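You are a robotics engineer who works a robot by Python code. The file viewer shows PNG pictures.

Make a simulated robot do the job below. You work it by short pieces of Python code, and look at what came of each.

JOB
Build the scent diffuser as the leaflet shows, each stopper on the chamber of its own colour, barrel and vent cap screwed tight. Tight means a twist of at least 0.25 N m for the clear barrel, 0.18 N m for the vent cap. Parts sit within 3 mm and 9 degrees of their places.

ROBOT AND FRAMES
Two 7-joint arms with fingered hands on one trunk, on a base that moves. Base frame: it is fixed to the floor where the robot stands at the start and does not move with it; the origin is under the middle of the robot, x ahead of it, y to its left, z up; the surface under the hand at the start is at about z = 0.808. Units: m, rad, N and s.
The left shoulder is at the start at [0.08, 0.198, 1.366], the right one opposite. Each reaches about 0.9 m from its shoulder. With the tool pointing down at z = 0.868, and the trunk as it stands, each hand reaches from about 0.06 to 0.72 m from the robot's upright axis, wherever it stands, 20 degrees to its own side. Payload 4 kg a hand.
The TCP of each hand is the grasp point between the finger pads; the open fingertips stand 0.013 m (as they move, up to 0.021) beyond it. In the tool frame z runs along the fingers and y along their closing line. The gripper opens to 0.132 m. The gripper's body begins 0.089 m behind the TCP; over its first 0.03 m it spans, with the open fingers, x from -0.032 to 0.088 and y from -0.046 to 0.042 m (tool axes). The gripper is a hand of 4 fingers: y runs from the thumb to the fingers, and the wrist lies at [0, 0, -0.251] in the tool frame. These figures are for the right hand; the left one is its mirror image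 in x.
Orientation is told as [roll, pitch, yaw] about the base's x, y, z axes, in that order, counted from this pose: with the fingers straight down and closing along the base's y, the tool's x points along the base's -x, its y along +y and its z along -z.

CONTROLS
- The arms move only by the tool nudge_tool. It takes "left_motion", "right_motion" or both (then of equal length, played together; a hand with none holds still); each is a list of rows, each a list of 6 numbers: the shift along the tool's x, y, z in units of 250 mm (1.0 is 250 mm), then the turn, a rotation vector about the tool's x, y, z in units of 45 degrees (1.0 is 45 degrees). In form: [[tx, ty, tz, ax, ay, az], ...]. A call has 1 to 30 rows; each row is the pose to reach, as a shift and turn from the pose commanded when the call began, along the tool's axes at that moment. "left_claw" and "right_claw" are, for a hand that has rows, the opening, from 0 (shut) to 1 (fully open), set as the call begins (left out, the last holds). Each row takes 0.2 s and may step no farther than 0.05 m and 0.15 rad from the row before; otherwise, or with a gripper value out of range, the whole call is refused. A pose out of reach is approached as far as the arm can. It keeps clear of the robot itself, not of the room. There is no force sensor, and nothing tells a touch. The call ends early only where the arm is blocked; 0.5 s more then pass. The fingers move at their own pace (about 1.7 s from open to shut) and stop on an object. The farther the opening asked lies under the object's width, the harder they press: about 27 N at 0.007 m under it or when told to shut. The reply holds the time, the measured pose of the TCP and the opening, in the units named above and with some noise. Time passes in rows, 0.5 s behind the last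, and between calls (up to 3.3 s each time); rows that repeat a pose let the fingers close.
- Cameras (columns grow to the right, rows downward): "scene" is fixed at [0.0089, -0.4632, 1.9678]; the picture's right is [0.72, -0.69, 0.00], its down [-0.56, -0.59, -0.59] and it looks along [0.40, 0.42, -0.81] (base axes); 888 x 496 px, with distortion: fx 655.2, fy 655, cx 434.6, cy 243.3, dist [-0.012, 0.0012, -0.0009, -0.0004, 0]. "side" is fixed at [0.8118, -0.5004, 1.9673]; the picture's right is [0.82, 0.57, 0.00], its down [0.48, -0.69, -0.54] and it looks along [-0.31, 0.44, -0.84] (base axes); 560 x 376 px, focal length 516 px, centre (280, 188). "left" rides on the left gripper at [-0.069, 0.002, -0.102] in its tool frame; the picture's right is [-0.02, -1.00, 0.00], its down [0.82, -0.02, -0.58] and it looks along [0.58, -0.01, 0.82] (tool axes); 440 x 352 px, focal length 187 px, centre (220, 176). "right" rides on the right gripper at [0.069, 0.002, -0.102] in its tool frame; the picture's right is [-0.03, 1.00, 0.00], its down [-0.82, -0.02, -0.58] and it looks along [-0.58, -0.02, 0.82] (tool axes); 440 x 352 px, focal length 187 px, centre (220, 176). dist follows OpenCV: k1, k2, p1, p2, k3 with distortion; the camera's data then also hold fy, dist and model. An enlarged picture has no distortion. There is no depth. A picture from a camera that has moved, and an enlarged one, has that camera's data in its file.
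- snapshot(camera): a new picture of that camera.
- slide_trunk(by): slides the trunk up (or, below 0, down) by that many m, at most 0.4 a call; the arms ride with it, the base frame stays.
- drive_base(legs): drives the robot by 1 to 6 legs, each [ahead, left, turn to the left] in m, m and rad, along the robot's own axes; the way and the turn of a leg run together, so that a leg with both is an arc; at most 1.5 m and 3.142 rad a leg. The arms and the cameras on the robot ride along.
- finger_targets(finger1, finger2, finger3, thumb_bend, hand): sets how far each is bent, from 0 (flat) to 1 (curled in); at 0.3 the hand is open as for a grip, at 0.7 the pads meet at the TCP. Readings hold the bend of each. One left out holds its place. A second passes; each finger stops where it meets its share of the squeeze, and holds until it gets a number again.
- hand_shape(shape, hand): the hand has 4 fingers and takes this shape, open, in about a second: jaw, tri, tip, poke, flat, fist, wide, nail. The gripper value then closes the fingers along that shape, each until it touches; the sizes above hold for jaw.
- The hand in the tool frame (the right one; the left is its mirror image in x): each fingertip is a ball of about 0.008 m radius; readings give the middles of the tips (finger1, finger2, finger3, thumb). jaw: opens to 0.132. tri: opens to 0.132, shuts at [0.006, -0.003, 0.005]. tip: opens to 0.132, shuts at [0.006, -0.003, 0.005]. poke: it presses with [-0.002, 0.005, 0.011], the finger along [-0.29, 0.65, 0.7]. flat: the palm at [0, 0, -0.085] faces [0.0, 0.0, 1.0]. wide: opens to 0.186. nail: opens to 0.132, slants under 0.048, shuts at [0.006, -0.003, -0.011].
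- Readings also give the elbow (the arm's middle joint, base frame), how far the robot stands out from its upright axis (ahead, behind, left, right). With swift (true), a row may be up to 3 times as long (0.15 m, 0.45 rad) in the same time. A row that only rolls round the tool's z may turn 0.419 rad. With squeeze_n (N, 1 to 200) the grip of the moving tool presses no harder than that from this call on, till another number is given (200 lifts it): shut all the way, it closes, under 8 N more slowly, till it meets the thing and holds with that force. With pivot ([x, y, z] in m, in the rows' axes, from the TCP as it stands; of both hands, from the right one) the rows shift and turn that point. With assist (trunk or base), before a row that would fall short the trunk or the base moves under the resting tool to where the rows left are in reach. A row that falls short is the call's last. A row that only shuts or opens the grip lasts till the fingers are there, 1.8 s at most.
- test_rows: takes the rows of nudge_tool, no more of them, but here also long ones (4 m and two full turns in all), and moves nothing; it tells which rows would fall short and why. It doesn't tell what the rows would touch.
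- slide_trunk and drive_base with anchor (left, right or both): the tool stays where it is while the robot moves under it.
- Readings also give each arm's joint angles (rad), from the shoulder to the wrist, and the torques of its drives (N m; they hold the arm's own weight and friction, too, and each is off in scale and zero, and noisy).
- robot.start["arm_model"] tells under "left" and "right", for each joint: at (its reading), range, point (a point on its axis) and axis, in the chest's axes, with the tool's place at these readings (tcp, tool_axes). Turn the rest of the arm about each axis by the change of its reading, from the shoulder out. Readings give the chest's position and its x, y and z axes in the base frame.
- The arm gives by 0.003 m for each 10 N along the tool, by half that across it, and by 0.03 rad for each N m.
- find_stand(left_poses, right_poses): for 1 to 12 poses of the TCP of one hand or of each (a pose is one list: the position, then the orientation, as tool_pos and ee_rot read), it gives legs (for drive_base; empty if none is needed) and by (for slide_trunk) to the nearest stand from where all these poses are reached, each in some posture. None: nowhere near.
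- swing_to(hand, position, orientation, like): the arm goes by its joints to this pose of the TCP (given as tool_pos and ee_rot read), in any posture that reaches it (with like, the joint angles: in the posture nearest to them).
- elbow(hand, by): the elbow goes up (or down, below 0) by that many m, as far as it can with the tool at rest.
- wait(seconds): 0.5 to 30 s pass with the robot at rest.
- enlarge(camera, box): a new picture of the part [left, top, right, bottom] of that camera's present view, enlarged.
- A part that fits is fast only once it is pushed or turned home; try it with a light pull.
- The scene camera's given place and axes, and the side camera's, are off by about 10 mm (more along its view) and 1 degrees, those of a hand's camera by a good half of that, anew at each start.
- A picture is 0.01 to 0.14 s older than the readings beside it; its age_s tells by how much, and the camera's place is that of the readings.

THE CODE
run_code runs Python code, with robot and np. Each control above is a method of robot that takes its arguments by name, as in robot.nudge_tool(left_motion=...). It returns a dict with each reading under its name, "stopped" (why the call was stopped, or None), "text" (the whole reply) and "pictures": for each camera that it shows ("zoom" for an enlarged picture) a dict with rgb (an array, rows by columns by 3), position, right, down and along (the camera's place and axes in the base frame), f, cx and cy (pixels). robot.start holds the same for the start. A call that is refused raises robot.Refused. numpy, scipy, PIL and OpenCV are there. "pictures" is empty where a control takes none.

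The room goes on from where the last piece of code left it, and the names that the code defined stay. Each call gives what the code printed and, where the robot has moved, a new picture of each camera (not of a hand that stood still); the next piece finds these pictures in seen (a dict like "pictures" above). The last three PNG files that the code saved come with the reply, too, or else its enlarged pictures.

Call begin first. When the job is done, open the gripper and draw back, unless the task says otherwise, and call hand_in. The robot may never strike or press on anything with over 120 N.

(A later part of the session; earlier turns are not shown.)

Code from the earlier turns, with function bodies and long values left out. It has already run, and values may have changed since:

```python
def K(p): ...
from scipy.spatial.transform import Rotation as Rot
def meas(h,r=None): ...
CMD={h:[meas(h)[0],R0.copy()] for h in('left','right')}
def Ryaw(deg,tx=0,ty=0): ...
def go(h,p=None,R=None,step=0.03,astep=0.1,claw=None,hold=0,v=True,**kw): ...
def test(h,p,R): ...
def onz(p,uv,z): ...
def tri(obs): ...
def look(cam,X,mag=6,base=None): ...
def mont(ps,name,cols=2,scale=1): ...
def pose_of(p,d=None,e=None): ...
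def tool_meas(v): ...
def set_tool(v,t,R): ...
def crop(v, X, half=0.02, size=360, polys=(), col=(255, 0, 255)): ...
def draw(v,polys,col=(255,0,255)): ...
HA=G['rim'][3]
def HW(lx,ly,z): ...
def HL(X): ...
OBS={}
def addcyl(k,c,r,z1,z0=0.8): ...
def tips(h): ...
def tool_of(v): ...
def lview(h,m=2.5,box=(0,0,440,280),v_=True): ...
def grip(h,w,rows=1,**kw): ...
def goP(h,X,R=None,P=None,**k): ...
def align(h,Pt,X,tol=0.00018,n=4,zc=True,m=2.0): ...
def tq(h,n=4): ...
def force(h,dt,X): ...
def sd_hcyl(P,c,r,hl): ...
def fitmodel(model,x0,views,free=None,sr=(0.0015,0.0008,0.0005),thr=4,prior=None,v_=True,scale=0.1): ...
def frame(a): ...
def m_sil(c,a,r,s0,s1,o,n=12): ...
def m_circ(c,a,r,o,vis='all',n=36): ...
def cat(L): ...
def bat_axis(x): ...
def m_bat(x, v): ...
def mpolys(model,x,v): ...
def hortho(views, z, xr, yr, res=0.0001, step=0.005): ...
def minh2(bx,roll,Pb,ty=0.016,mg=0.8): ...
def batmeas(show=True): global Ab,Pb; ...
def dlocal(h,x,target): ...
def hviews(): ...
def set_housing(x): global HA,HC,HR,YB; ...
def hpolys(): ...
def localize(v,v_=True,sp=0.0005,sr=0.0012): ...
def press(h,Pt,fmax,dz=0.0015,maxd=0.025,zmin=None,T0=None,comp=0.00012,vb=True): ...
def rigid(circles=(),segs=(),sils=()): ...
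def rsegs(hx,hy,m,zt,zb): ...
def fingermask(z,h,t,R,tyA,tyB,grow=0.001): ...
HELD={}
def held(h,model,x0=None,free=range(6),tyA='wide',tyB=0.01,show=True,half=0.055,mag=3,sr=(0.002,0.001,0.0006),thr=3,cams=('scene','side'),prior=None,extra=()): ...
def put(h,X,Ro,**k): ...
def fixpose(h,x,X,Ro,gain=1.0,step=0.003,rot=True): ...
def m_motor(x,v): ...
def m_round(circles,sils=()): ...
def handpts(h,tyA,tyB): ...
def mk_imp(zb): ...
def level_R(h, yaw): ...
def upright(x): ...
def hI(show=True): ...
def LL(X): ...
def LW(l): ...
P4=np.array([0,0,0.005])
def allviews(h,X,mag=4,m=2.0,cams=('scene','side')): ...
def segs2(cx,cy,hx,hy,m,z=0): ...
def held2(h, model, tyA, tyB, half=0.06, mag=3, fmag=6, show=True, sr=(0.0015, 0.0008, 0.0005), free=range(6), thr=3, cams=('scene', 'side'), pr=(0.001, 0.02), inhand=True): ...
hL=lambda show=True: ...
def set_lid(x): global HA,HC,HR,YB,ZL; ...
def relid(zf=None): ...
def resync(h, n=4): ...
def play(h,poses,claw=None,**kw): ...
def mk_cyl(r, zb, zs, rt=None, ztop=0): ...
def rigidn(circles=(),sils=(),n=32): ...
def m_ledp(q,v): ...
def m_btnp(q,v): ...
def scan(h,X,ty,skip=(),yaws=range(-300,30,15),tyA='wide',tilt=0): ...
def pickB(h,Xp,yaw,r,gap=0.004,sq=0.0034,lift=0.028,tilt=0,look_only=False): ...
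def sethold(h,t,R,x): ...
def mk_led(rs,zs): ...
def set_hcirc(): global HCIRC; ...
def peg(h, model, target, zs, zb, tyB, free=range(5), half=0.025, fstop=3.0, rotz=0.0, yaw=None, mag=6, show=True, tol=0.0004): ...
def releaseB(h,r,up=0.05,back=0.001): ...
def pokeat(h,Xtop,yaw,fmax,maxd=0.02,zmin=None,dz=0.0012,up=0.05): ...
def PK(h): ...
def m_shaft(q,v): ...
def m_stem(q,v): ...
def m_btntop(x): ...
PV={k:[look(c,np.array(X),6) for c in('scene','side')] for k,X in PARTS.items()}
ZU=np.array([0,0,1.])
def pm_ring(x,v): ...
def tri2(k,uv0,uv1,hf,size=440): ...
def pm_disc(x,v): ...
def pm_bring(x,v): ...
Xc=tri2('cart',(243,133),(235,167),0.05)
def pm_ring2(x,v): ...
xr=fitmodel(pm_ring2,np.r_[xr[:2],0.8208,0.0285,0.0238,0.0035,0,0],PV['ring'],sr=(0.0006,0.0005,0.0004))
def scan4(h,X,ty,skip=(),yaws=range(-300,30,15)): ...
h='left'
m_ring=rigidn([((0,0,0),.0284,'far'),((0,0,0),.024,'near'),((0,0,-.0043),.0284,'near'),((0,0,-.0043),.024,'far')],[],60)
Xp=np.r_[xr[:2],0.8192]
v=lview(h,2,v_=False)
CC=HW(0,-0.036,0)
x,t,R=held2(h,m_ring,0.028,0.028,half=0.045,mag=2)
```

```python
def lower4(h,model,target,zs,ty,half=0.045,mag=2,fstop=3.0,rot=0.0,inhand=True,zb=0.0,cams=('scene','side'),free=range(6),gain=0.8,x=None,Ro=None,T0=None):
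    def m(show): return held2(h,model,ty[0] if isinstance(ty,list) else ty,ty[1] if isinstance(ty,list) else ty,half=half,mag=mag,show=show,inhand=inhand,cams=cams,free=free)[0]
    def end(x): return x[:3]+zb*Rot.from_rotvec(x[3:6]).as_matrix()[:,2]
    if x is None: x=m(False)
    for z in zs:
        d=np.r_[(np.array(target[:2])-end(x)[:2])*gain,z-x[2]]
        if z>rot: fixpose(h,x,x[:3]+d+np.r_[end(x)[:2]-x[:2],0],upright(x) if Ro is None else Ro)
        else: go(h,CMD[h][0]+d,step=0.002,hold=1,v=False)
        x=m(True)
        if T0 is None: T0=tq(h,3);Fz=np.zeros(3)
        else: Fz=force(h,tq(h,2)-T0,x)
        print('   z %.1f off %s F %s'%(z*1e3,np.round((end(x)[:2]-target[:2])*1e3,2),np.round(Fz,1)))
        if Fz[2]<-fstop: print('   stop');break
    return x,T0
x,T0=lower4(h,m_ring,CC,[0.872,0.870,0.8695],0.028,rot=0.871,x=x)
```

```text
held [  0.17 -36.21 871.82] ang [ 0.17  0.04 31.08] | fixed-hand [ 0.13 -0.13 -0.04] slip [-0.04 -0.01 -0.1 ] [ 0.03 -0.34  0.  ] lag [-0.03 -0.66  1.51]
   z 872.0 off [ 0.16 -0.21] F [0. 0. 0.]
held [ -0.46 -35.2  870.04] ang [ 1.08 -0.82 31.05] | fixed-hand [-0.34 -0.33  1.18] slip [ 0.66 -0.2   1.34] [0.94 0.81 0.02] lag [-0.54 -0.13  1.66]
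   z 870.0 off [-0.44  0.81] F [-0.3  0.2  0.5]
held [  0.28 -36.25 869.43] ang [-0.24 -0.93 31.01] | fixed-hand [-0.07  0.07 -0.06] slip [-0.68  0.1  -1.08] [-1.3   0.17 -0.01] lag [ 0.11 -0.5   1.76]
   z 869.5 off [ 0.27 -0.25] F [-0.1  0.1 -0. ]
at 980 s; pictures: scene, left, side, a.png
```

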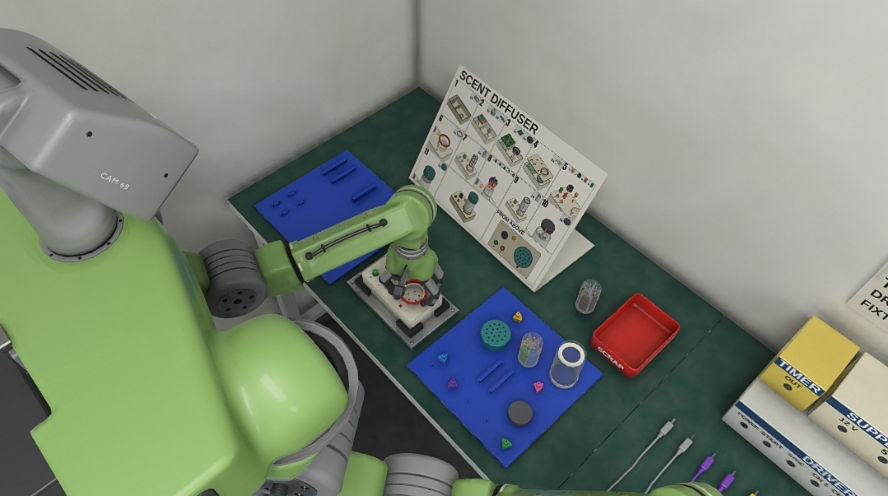

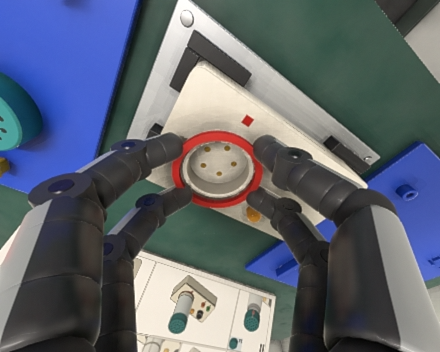

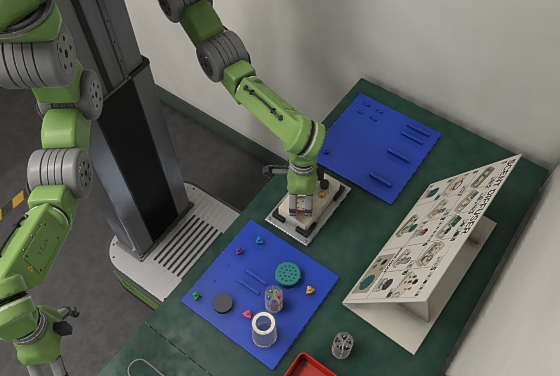

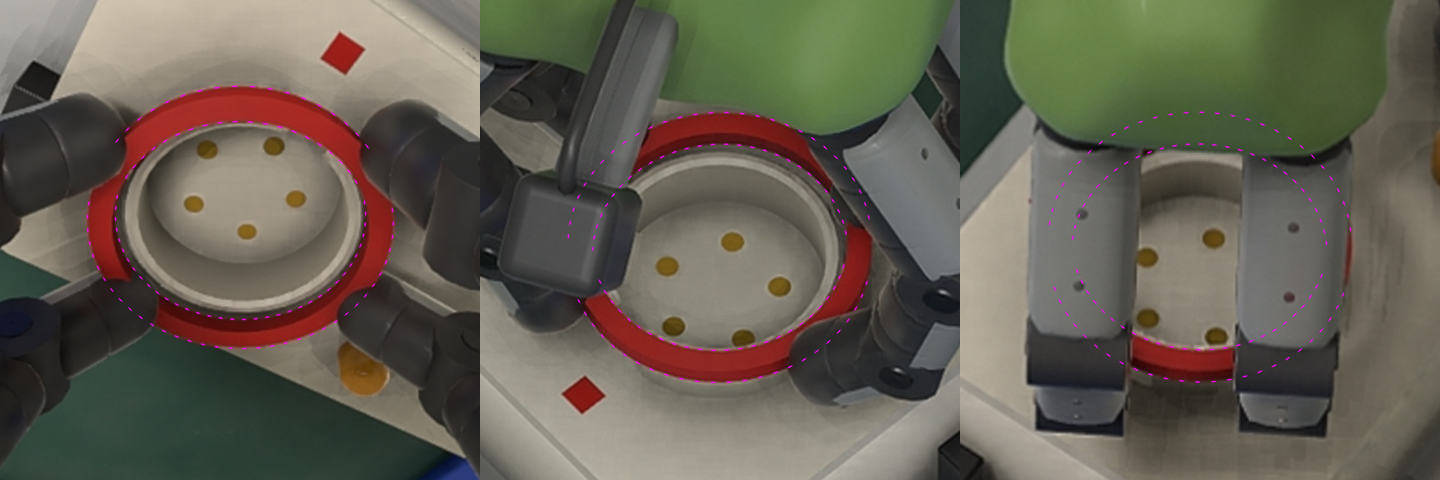

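```python
x,T0=lower4(h,m_ring,CC,[0.8678,0.866,0.8643,0.8628],0.028,rot=0.9,x=x,T0=T0,gain=0.5)
```

```text
held [ -0.22 -35.65 867.47] ang [-0.9  -0.47 31.06] | fixed-hand [-0.05 -0.01 -0.1 ] slip [ 0.08 -0.08  0.16] [-0.72 -0.53  0.  ] lag [-0.29 -0.06  1.62]
   z 867.8 off [-0.21  0.36] F [ 0.   0.2 -0.1]
held [  0.18 -34.46 864.56] ang [-0.13 -0.8  31.06] | fixed-hand [-0.    1.45 -1.36] slip [-0.    0.02  0.09] [0.75 0.34 0.  ] lag [-0.04 -0.14  1.52]
   z 866.0 off [0.2  1.54] F [-0.1 -0.   0.6]
held [ -0.12 -35.81 864.75] ang [-0.26 -0.39 31.07] | fixed-hand [-0.36  0.95 -0.4 ] slip [ 0.01  0.02 -0.05] [-0.13 -0.38  0.  ] lag [ 0.09 -0.21  0.96]
   z 864.3 off [-0.11  0.19] F [-0.1  0.   0.3]
held [  0.01 -37.21 864.58] ang [ 0.03 -0.08 31.05] | fixed-hand [-0.29 -0.3   0.67] slip [-0.07 -0.02 -0.13] [ 0.3  -0.3   0.01] lag [ 0.13 -0.24  1.54]
   z 862.8 off [-0.01 -1.21] F [ 0.4 -0.4 -0.2]
at 986 s; pictures: scene, left, side, a.png
```

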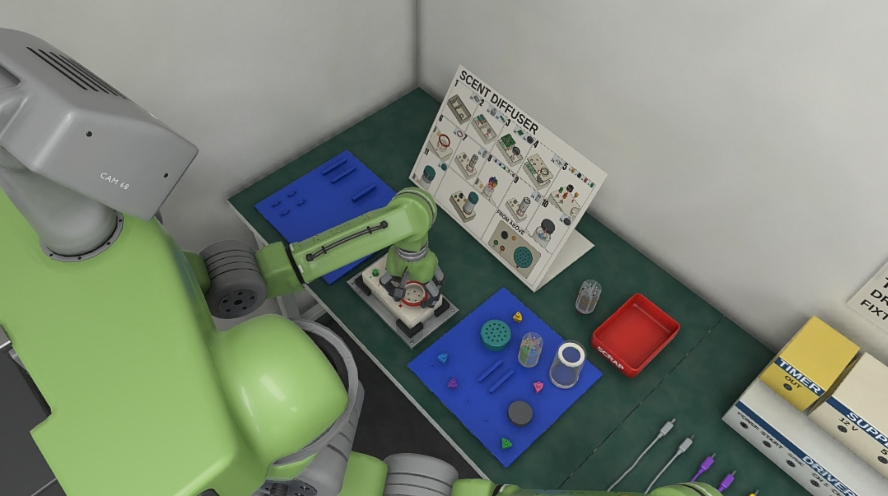

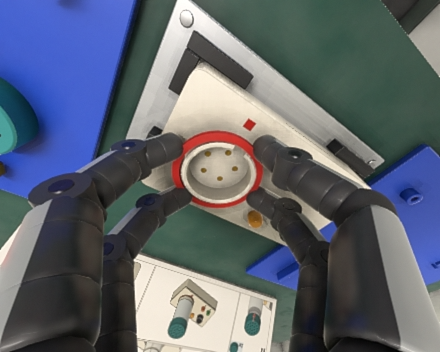

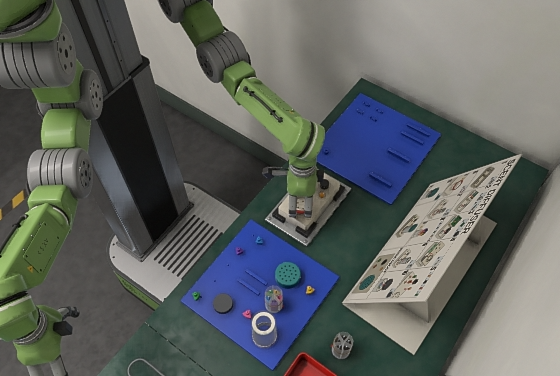

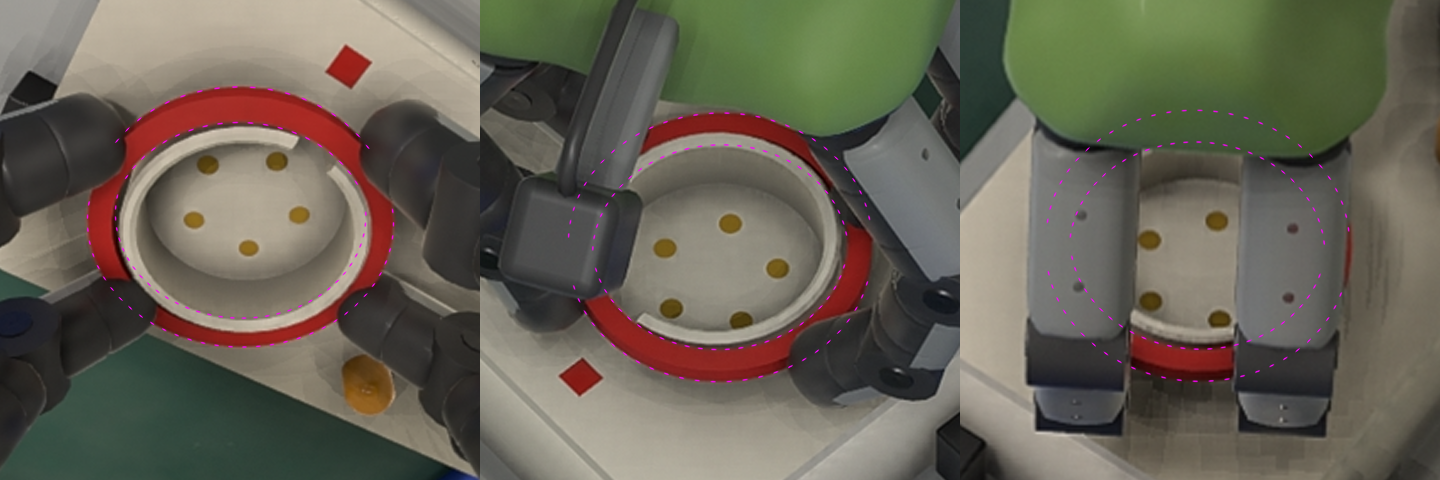

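```python
go(h,CMD[h][0]+[0,0.0003,-0.0016],step=0.001,hold=1,v=False)
print(np.round(force(h,tq(h,2)-T0,x),1), meas(h)[0])
grip(h,0.058,rows=4)
go(h,CMD[h][0]+[0,0,0.05],step=0.008,hold=1,v=False)
v,(t,R),zz=allviews(h,np.r_[CC[:2],0.856],3)
for z in zz: fingermask(z,h,t,R,0.037,0.037)
m_ringo=rigidn([((0,0,0),.0284,'far'),((0,0,-.0041),.0284,'near')],[],60)
y=fitmodel(m_ringo,np.r_[CC[:2],0.855,0,0,0],zz,free=range(5),sr=(0.002,0.001,0.0005))
print(np.round(HL(y)*1e3,2))
mont([draw(crop(z,y[:3],0.045,560),mpolys(m_ringo,y,z)) for z in zz],'a.png',3)
```

```text
[ 0.1 -0.3 -0.2] [0.4687 0.072  0.865 ]
tips [[-18.6, 37.9, 4.7], [18.4, 37.3, 4.3], [18.4, -36.4, 4.9], [-18.2, -37.1, 5.2]] w 0.0588
fit [468.56  72.48 855.03  -3.24  -2.12   0.  ] n [48, 35, 26] inl 0.79
[ -0.06 -36.11 855.03]
at 991 s; pictures: scene, left, side, a.png
```

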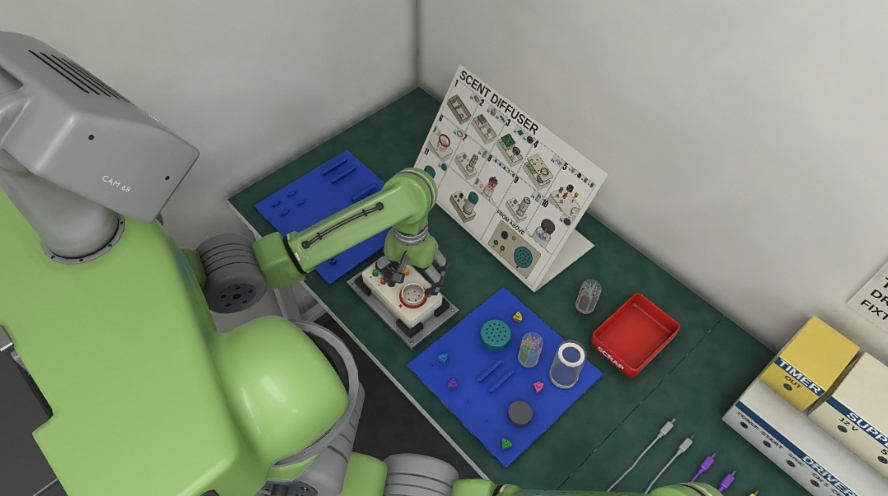

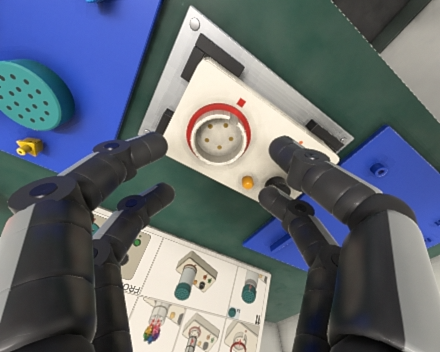

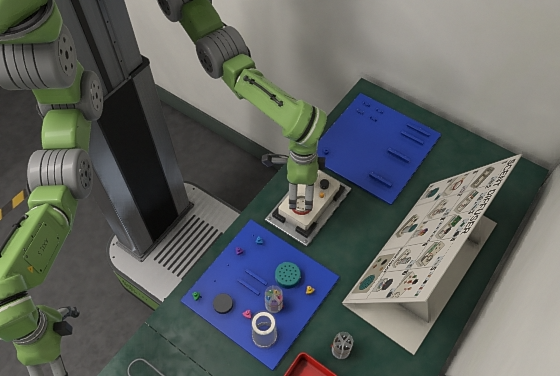

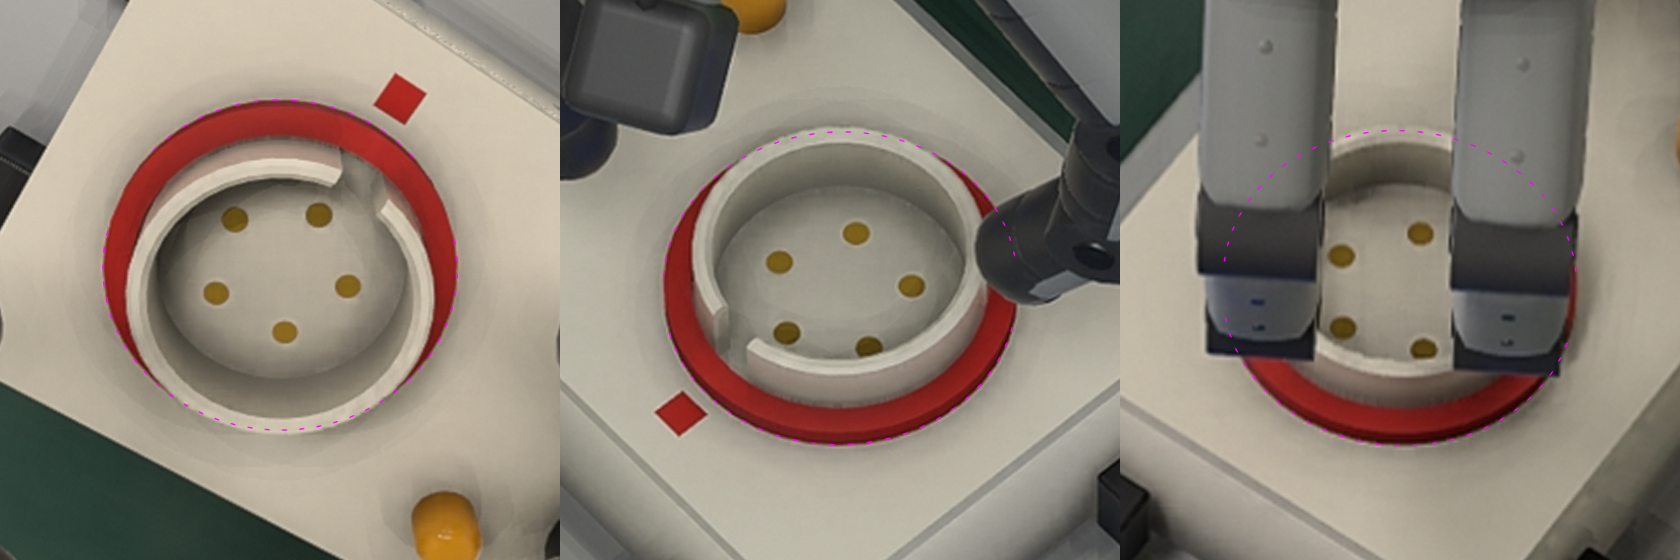

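```python
go(h,[0.45,0.25,0.98],Ryaw(-130),claw=1.0)
addcyl('ringin',CC[:2],0.0285,0.855)
a,b=[crop(z,np.r_[Xc[:2],0.845],0.042,880) for z in PV['cart']]
PIN={}
for k,p,q in [('yel',(389,212),(497,219)),('pink',(527,188),(553,344)),('pur',(605,298),(444,433)),('blue',(517,393),(318,363)),('grn',(382,339),(352,232))]:
    X,e=tri([(a,p),(b,q)]);PIN[k]=X
c0=np.mean(list(PIN.values()),0);print(c0)
for k,X in PIN.items(): d=X-c0;print(k,np.round(X*1e3,1),round(np.hypot(*d[:2])*1e3,2),round(np.degrees(np.arctan2(d[1],d[0])),1))
def pm_cart(x,v):
    o,_=pose_of(v);c=x[:2]
    return cat(m_circ(np.r_[c,x[2]],ZU,x[3],o,'far',60)+m_circ(np.r_[c,0.808],ZU,x[4],o,'near',60))
xc=fitmodel(pm_cart,np.r_[c0[:2],0.8793,0.0193,0.0198],PV['cart'],sr=(0.0012,0.0008,0.0005),thr=2)
mont([draw(crop(z,np.r_[Xc[:2],0.845],0.042,880),mpolys(pm_cart,xc,z)) for z in PV['cart']],'a.png',2)
for z_ in (0.812,0.814,0.816):
    print(z_,[np.round((onz(b,u,z_)[:2]-xc[:2])*1e3,1) for u in [(648,570),(678,573),(668,628),(636,626)]])
print(test('right',[0.553,-0.168,0.871],Ryaw(90)),test('right',[0.553,-0.168,0.871],Ryaw(-90)))
```

```text
left p [0.45   0.253  0.9816] err mm [0.  3.  1.6] rot err mrad [-9.  1. -5.] w 0.1309 q [ 0.15 -0.57  1.67  0.84  1.   -2.51  0.14]
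[ 0.5531 -0.1678  0.8769]
yel [ 552.3 -156.3  876.8] 11.54 94.1
pink [ 563.7 -163.5  876.8] 11.48 22.1
pur [ 560.5 -176.5  876.8] 11.45 -49.5
blue [ 547.  -177.6  877.1] 11.59 -121.8
grn [ 541.9 -165.1  876.8] 11.48 166.3
fit [ 553.21 -167.75  880.15   19.75   18.31] n [49, 48] inl 0.75
0.812 [array([17.2, 10.4]), array([19.8, 11.9]), array([22.2,  6.6]), array([19.6,  5. ])]
0.814 [array([17.6,  9.8]), array([20.2, 11.3]), array([22.6,  6. ]), array([20. ,  4.4])]
0.816 [array([18. ,  9.2]), array([20.6, 10.7]), array([23. ,  5.4]), array([20.4,  3.8])]
every row is in reach
right fingertips at the last pose, as now bent (base frame): [[0.48, -0.187, 0.866], [0.48, -0.151, 0.866], [0.628, -0.151, 0.867], [0.628, -0.187, 0.867]] every row is in reach
right fingertips at the last pose, as now bent (base frame): [[0.628, -0.151, 0.867], [0.628, -0.187, 0.867], [0.48, -0.187, 0.866], [0.48, -0.151, 0.866]]
at 993 s; pictures: scene, left, side, a.png
```

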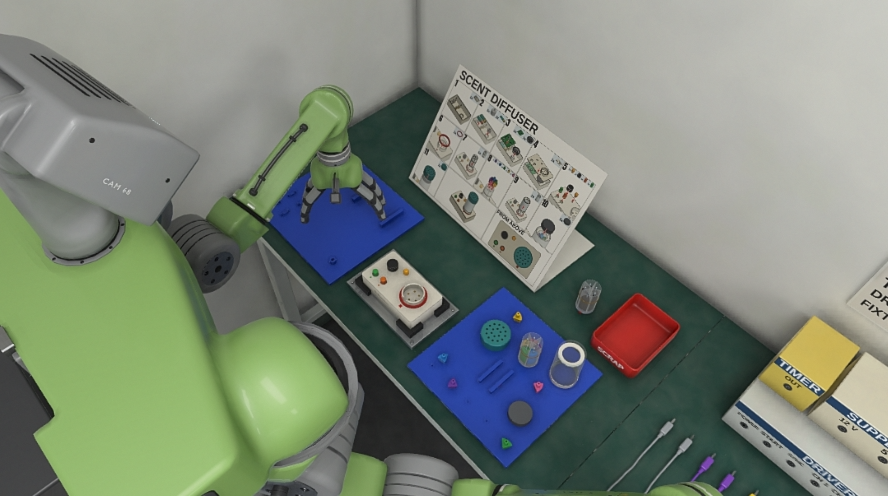

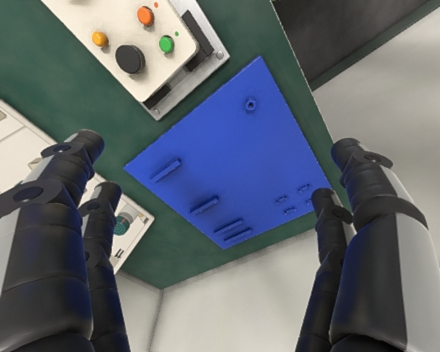

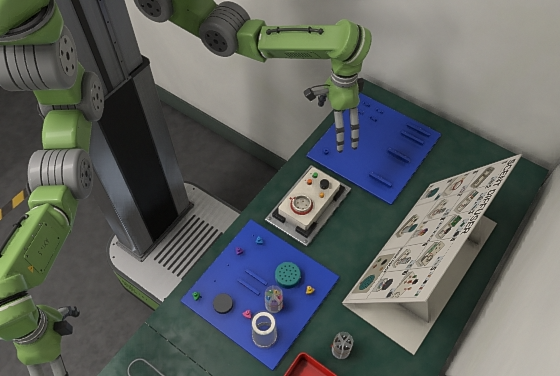

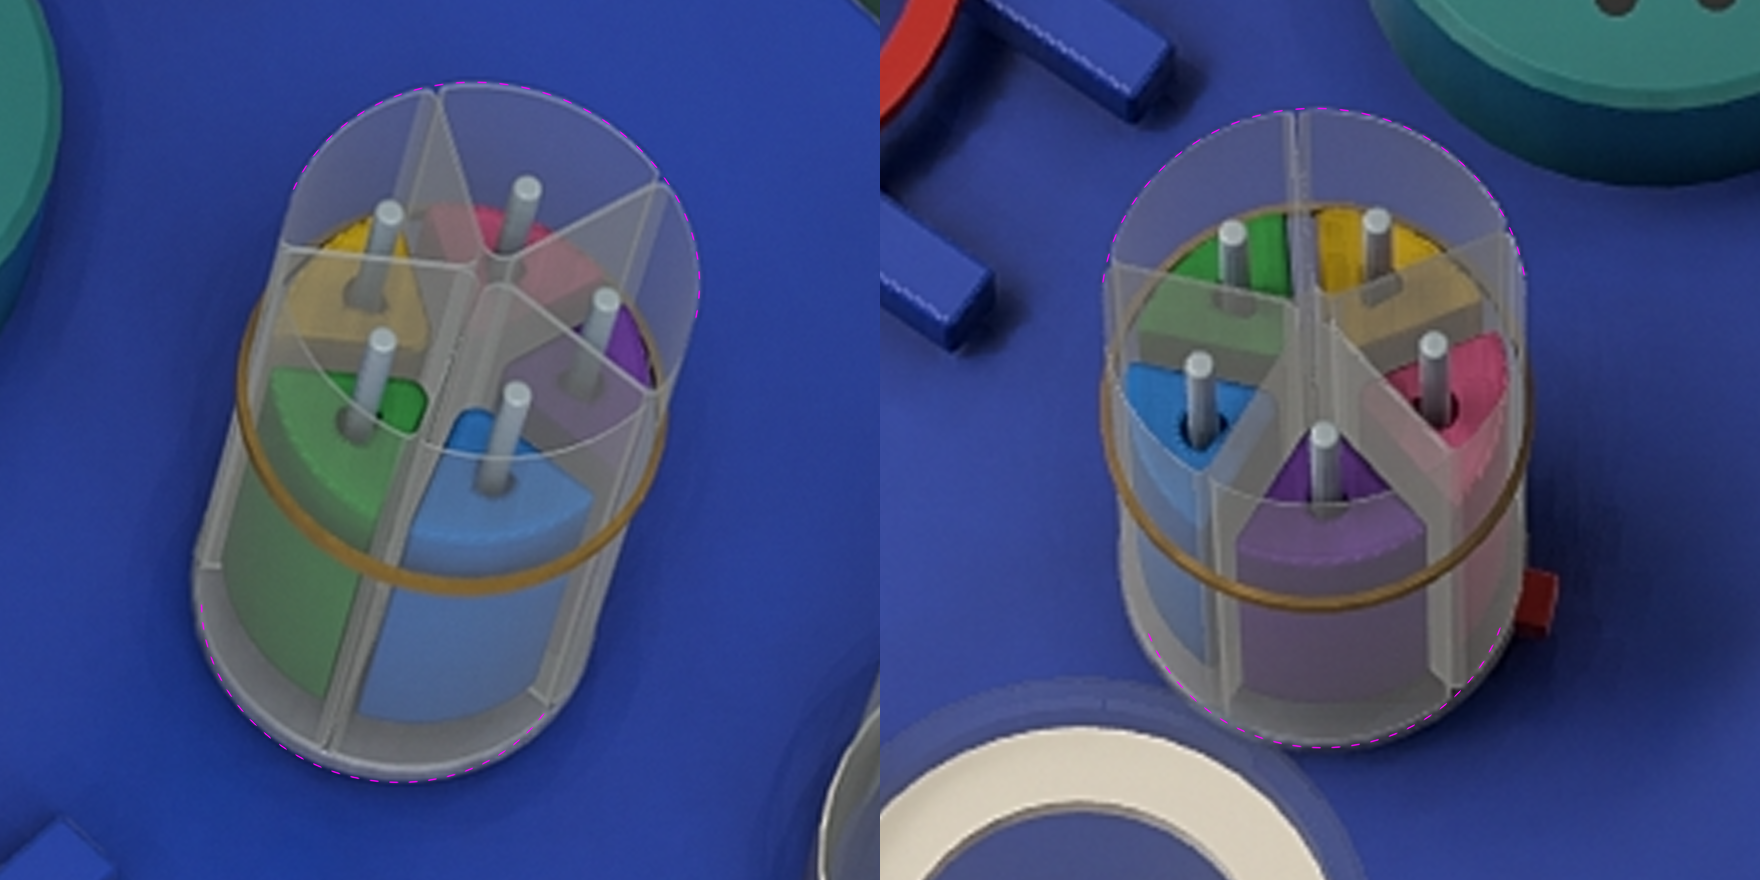

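```python
def pm_cart(x,v):
    o,_=pose_of(v);c=x[:2]
    return cat(m_circ(np.r_[c,x[2]],ZU,x[3],o,'far',60)+m_circ(np.r_[c,x[5]],ZU,x[4],o,'near',60))
xc=fitmodel(pm_cart,np.r_[c0[:2],0.880,0.01975,0.0196,0.8105],PV['cart'],sr=(0.0008,0.0005,0.0004),thr=2)
h='right'
print(scan4(h,np.r_[xc[:2],0.866],0.027,skip=('cart',),yaws=range(-130,0,10)))
go(h,[0.50,-0.36,1.0],Ryaw(0),claw=0.05/0.132)
print(test(h,[0.553,-0.168,0.95],Ryaw(-80)))
go(h,[0.553,-0.168,0.97],Ryaw(-80))
go(h,[0.553,-0.168,0.92],step=0.01,hold=2)
v=lview(h,2)
z=look(h,np.r_[xc[:2],0.85],3.0);tool_meas(z);set_tool(z,*tool_of(v));CV=[z]
mont([draw(z,mpolys(pm_cart,xc,z)+[[X] for X in PIN.values()])],'a.png',1,2)
```

```text
fit [ 553.24 -167.76  880.17   19.75   19.62  811.01] n [54, 49] inl 0.77
-130:-10barre -120:-4barre -110:4barre -100:12barre -90:17barre -80:22barre -70:26barre -60:21barre -50:16barre -40:10barre -30:2barre -20:-6barre -10:-10barre
None
right p [ 0.4994 -0.3605  1.0016] err mm [-0.6 -0.5  1.6] rot err mrad [ 4. -4. -3.] w 0.0484 q [ 0.38 -0.09  1.29  0.8   2.04  2.66  0.09]
every row is in reach
right fingertips at the last pose, as now bent (base frame): [[0.581, -0.146, 0.946], [0.588, -0.181, 0.946], [0.525, -0.192, 0.946], [0.518, -0.157, 0.946]]
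right p [ 0.5523 -0.1688  0.9704] err mm [-0.7 -0.8  0.4] rot err mrad [ 2. -1. -3.] w 0.0495 q [-0.06  0.13  0.83  1.06  2.02  2.67  1.91]
right p [ 0.5551 -0.1684  0.9206] err mm [ 2.1 -0.4  0.6] rot err mrad [ 1. -2. -1.] w 0.0495 q [-0.06  0.17  0.61  1.14  2.18  2.48  2.06]
loc [-0.19 -1.17 -0.95 -0.88 -0.59 -0.36] n 46 4 med 0.108
tool by vision - cmd [ 0.4  -0.6  -0.12] [ 1.8 -0.1 -1.3]
at 1000 s; pictures: scene, right, side, a.png
```

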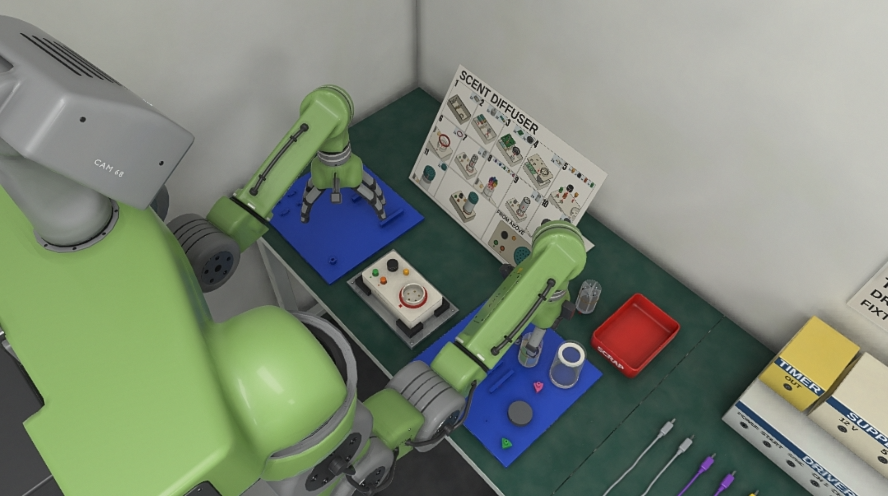

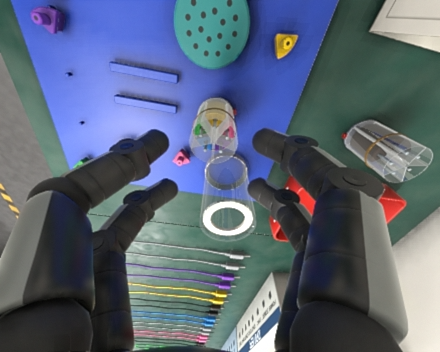

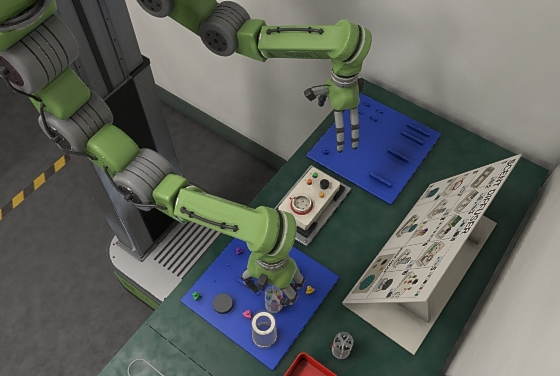

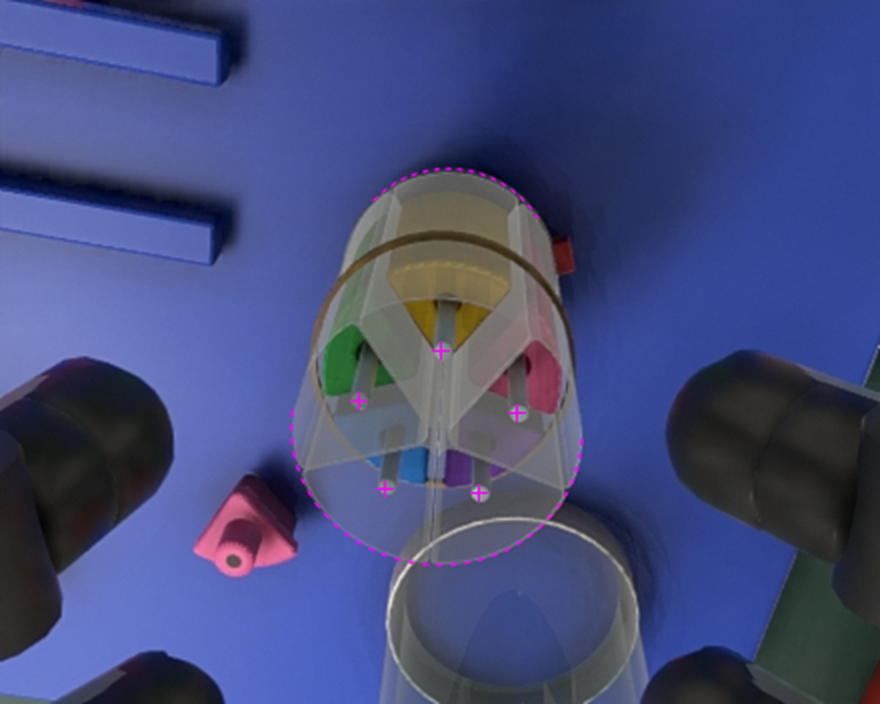

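```python
pins=[((0.0115*np.cos(a),0.0115*np.sin(a),-0.0033),0.00125,'far') for a in np.radians(72*np.arange(5))]
_m1=rigidn([((0,0,0),0.01975,'far'),((0,0,-0.0692),0.0196,'near')],[((0,0),0.0197,-0.064,-0.034),((0,0),0.01975,-0.02,-0.003)],48);_m2=rigidn(pins,[],14)
def m_cart(x,v):
    A,B=_m1(x,v),_m2(x,v);return tuple(np.concatenate([p,q]) for p,q in zip(A,B))
xcart=fitmodel(m_cart,np.r_[xc[:3],0,0,np.radians(22.2)],PV['cart']+CV,sr=(0.0006,0.0004),thr=2,free=[0,1,2,5]);print(np.degrees(xcart[5]))
Xp=np.r_[xcart[:2],0.868]
grip(h,0.040,rows=2)
goP(h,Xp+[0,0,0.025],Ryaw(-80),P4,step=0.01,hold=1,v=False)
v,t,R=align(h,P4,Xp+[0,0,0.025],tol=0.0005,n=2)
go(h,CMD[h][0]+[0,0,-0.025],step=0.005,hold=1,v=False)
v,t,R=align(h,P4,Xp,tol=0.0003,n=3)
mont([v],'a.png',1)
```

```text
fit [ 553.26 -167.79  880.05    0.      0.    386.11] n [111, 95, 104] inl 0.68
22.122372711297135
tips [[17.9, 27.8, 5.0], [-18.1, 27.1, 5.1], [-17.4, -27.2, 4.1], [18.1, -27.0, 5.0]] w 0.039
 align [-0.55 -0.   -0.74] rot [ 1.4 -0.3 -3. ]
 align [0.23 0.32 0.01] rot [ 1.3  0.2 -3.5]
 align [-0.53  0.54 -0.74] rot [ 2.  -0.4 -3.7]
 align [0.18 0.51 0.13] rot [ 1.6 -0.9 -3.7]
 align [ 0.08 -0.27  0.07] rot [ 1.4 -0.5 -2.8]
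at 1005 s; pictures: scene, right, side, a.png
```

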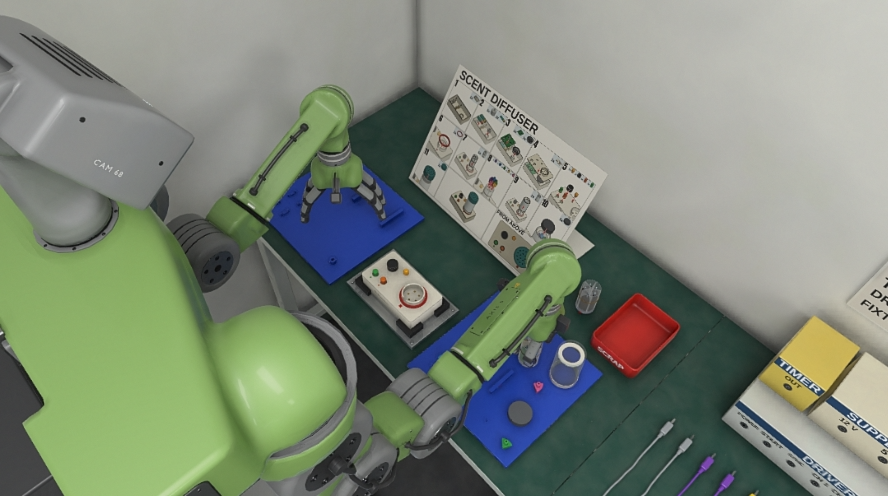

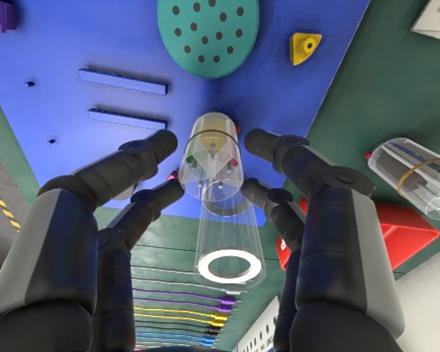

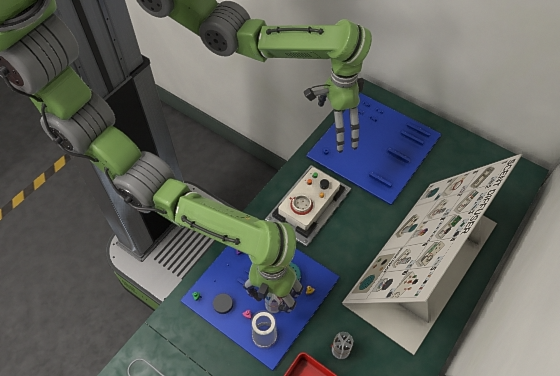

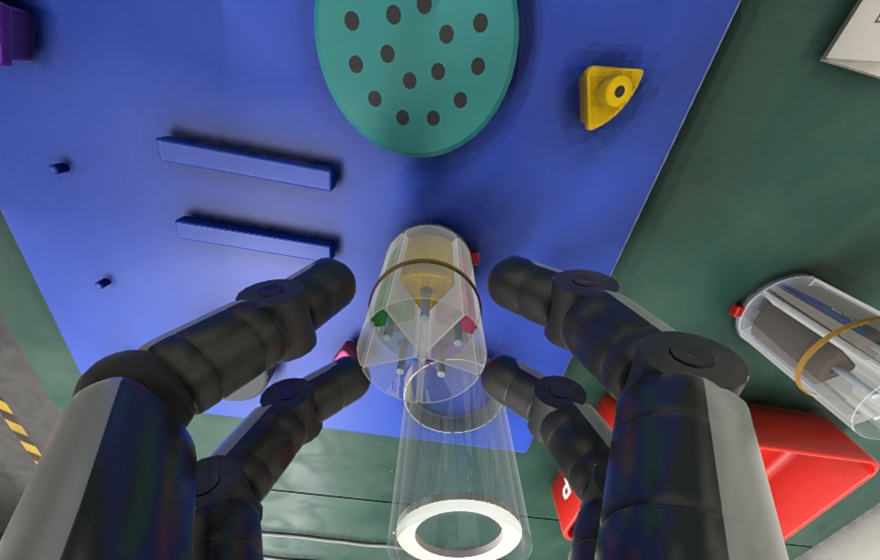

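```python
grip(h,0.013,rows=6,squeeze_n=12)
v=lview(h,2,v_=False);t,R=tool_of(v);sethold(h,t,R,xcart)
go(h,CMD[h][0]+[0,0,0.015],step=0.003,hold=2,v=False)
print(np.round(tips(h)*1e3,1))
x,t,R=held(h,m_cart,None,tyA=0.017,tyB=0.017,half=0.05,mag=3.5,sr=(0.0015,0.0008,0.0005),thr=2,prior=[0.001]*3+[0.02]*3)
print(x,np.degrees(x[5]))
```

```text
tips [[17.7, 16.2, 4.5], [-18.1, 17.3, 5.7], [-18.7, -17.2, 4.9], [19.4, -13.9, 5.0]] w 0.0178
[[ 17.7  16.2   4.5]
 [-18.1  17.3   5.7]
 [-18.7 -17.2   4.9]
 [ 19.4 -13.9   5. ]]
held local [  89.56 -275.45  895.6 ] ang [ 0.04 -0.27 20.24] | in hand [-0.73  0.8  -8.12] lag [ 0.76 -0.9   0.7 ]
[ 0.5541 -0.1683  0.8956  0.0015 -0.0046  0.3363] 19.270776201345285
at 1009 s; pictures: scene, right, side, a.png
```

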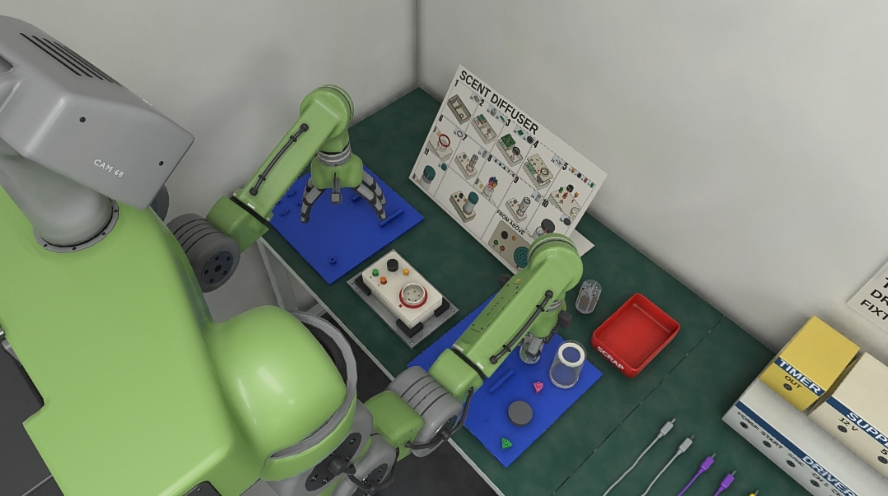

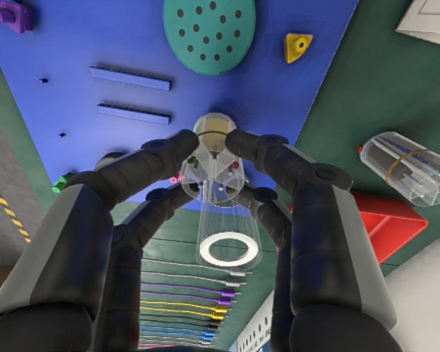

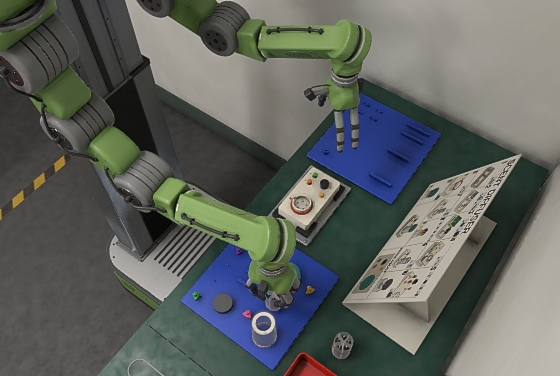

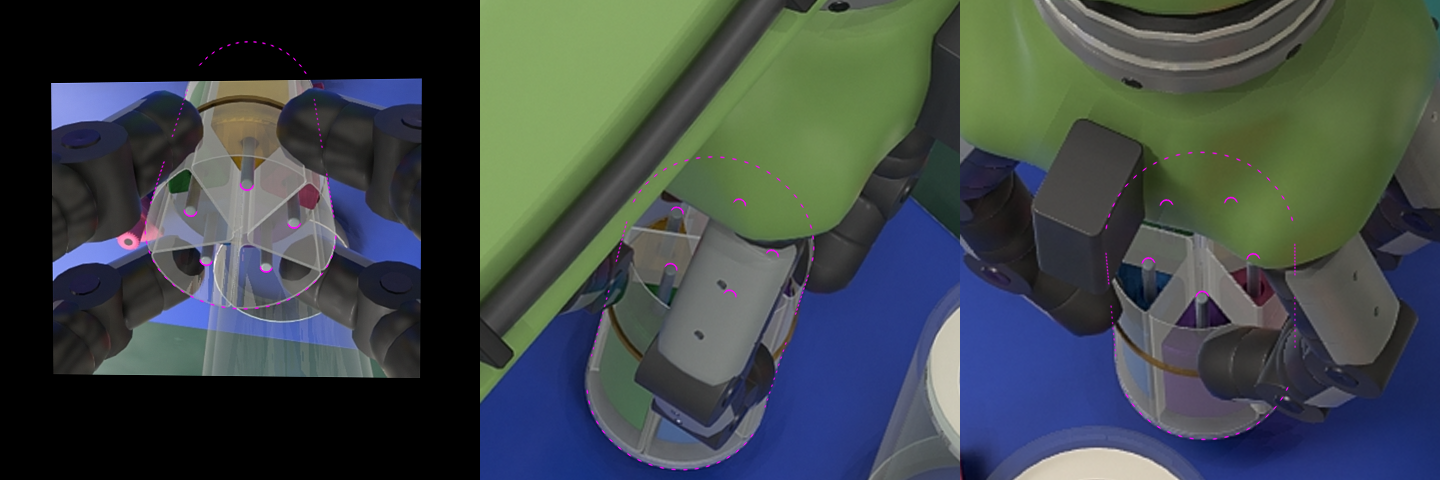

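```python
OBS.pop('cart',None)
go(h,CMD[h][0]+[0,0,0.065],step=0.01,v=False)
Rz=lambda d:Rot.from_euler('z',d,degrees=True).as_matrix()
KA=180+np.degrees(HA)
put(h,[0.53,-0.07,0.962],Rz(19.3+80),step=0.02,astep=0.09)
put(h,np.r_[CC[:2],0.962],Rz(KA),step=0.02,astep=0.09)
put(h,np.r_[CC[:2],0.946],Rz(KA),step=0.005,hold=2,v=False)
def heldc(show=True,mag=2.6,free=range(6),cams=('scene','side'),extra=(),half=0.055,model=None,ty=0.017,zc=-0.035,pr=(0.001,0.02),sr=(0.0012,0.0008,0.0005)):
    model=model or m_cart
    t,R=CMD[h];Pt,Rt=HELD[h];X=t+R@Pt+[0,0,zc]
    v,(t,R),zz=allviews(h,X,mag,cams=cams);zz=zz+list(extra);x0=np.r_[t+R@Pt,Rot.from_matrix(R@Rt).as_rotvec()]
    for z in zz: fingermask(z,h,t,R,ty,ty)
    R0_=R@Rt
    def mm(y,v): return model(np.r_[y[:3],Rot.from_matrix(Rot.from_rotvec(y[3:6]).as_matrix()@R0_).as_rotvec()],v)
    y=fitmodel(mm,np.r_[x0[:3],0,0,0],zz,free=free,sr=sr,thr=2,v_=False,prior=[pr[0]]*3+[pr[1]]*3)
    Rx=Rot.from_rotvec(y[3:6]).as_matrix()@R0_;x=np.r_[y[:3],Rot.from_matrix(Rx).as_rotvec()];HELD[h]=(R.T@(x[:3]-t),R.T@Rx)
    a=Rx[:,2];print('held',np.round(HL(x)*1e3,2),'lean',np.round(np.degrees(a[:2]),2),'yaw',np.round(np.degrees(np.arctan2(Rx[1,0],Rx[0,0])),2),'| in hand',np.round(HELD[h][0]*1e3,2),'d',np.round(np.degrees(y[3:6]),2),'lag',np.round((t-CMD[h][0])*1e3,2))
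    if show: mont([draw(crop(z,X,half,560),mpolys(model,x,z)) for z in zz],'a.png',3)
    return x,Rx,zz
x,Rx,zz=heldc();print(KA)
```

```text
right p [ 0.5302 -0.0714  0.955 ] err mm [ 0.9 -0.6  1.1] rot err mrad [-5. -1. -3.] w 0.0178 q [-0.28  0.04  0.94  0.95  2.14  2.52  0.85]
right p [0.4704 0.0701 0.9534] err mm [ 1.1 -1.6 -0.5] rot err mrad [ 4. -5. -8.] w 0.0176 q [-0.6   0.02  1.07  0.78  2.25  2.37 -0.09]
held [  1.63 -37.42 946.84] lean [-0.36 -0.61] yaw 176.8 | in hand [-0.43  0.8  -8.38] d [ 0.35 -0.07 -1.77] lag [ 1.71 -1.12  0.58]
179.02719942575305
at 1021 s; pictures: scene, right, side, a.png
```

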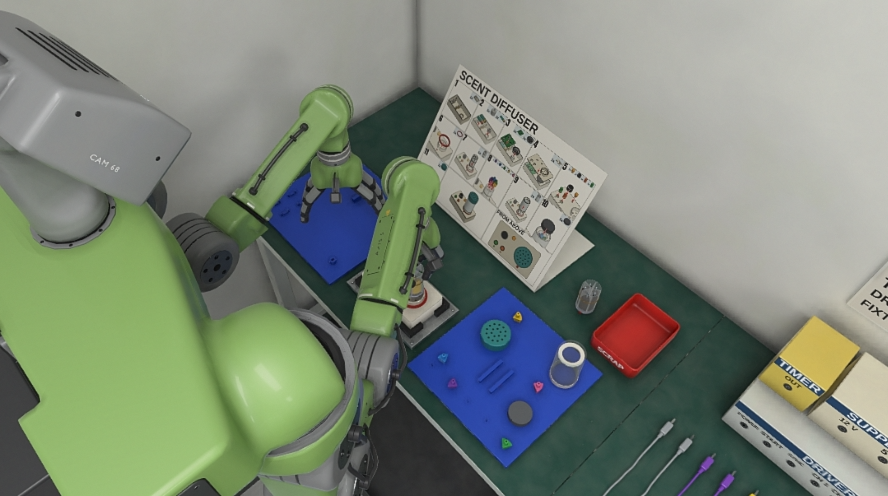

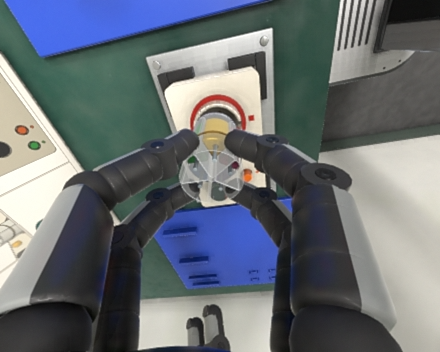

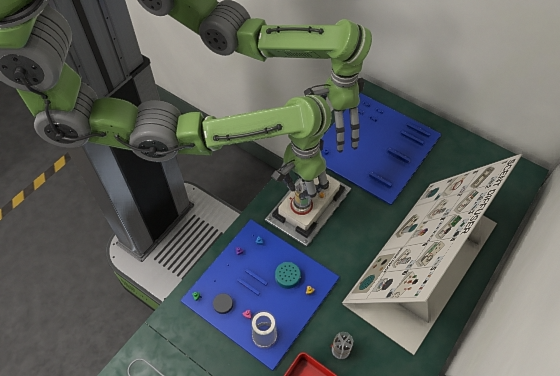

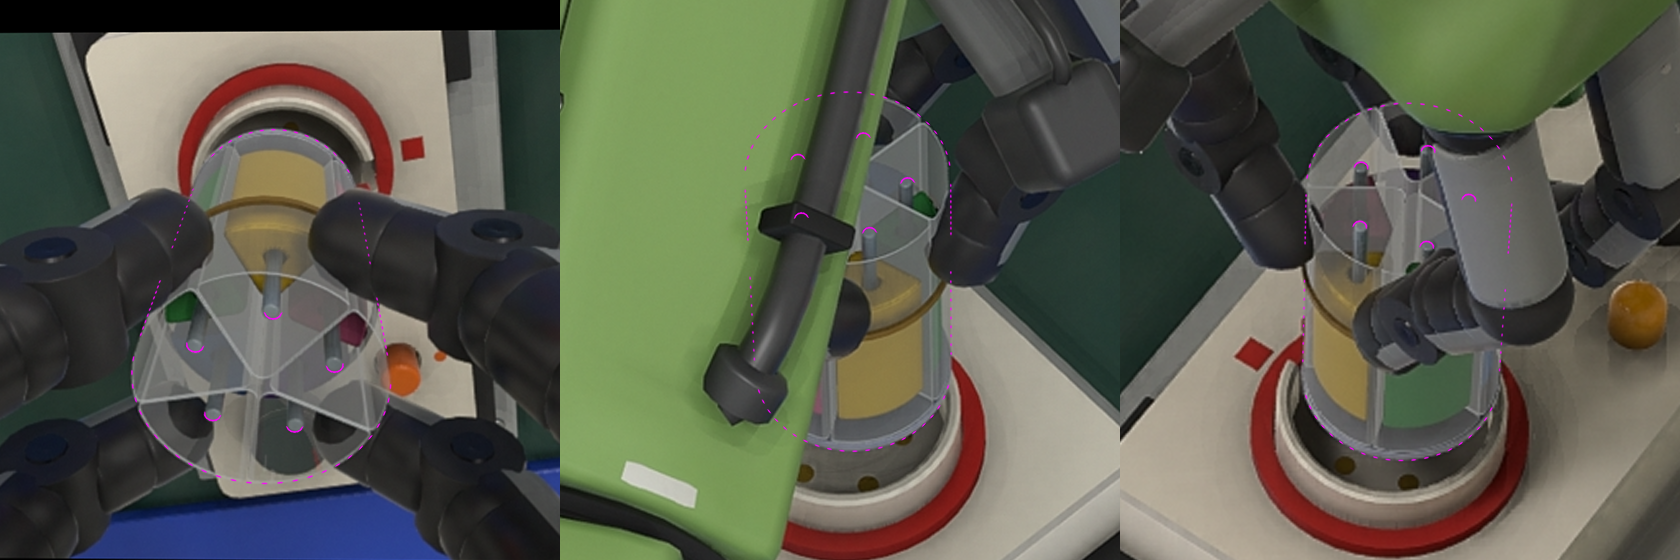

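```python
b=crop(PV['cart'][1],np.r_[Xc[:2],0.845],0.042,880)
K=[]
for p,q in [((572/2,237/2),(678,573)),((576/2,271/2),(668,626))]:
    X,e=tri([(CV[0],p),(b,q)]);d=X-xcart[:3];K.append(d);print(np.round(d*1e3,2),np.round(e,2))
m=np.mean(K,0);print(np.degrees(np.arctan2(m[1],m[0])),np.hypot(*m[:2]),np.linalg.norm(K[0]-K[1]))
def cstep(z,Ro,x,Rx,zb=-0.072,gain=0.8,rot=True,T0=None,tgt=None,**k):
    tgt=CC if tgt is None else tgt
    end=x[:3]+zb*Rx[:,2]
    if rot: fixpose(h,x,np.r_[x[:2]+gain*(tgt[:2]-x[:2]),z],Ro,step=0.002)
    else: go(h,CMD[h][0]+np.r_[gain*(tgt[:2]-end[:2]),z-x[2]],step=0.002,hold=1,v=False)
    x,Rx,zz=heldc(**k);end=x[:3]+zb*Rx[:,2]
    Fz=force(h,tq(h,2)-T0,x) if T0 is not None else np.zeros(3)
    print('   z %.1f end off %s F %s'%(z*1e3,np.round((end[:2]-tgt[:2])*1e3,2),np.round(Fz,1)))
    return x,Rx,Fz
for z in (0.941,0.939,0.938): x,Rx,Fz=cstep(z,Rz(KA),x,Rx)
T0=tq(h,3)
```

```text
[ 20.31  11.73 -66.83] [0.39 0.39]
[ 22.5    6.25 -66.07] [0.04 0.04]
22.782377954867496 0.023218625404996984 0.005943989731414115
Traceback (most recent call last):
  File "code72", line 9, in allviews
    v=lview(h,m,v_=False);T=tool_of(v)
  File "code23", line 23, in lview
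    v=newview(h,m,box);localize(v,v_);t,R=tool_of(v)
  File "code19", line 12, in newview
    v=look(h,X,m) if X is not None else (mosaic(h,m,box) if m else snap(h))
                                         ~~~~~~^^^^^^^^^
  File "code9", line 20, in mosaic
    M=np.linalg.inv(T)@K(out)@np.linalg.inv(K(t))@T
                       ~^^^^^
TypeError: 'list' object is not callable
at 1022 s; pictures: scene, right, side, 3640_zoom.png
```

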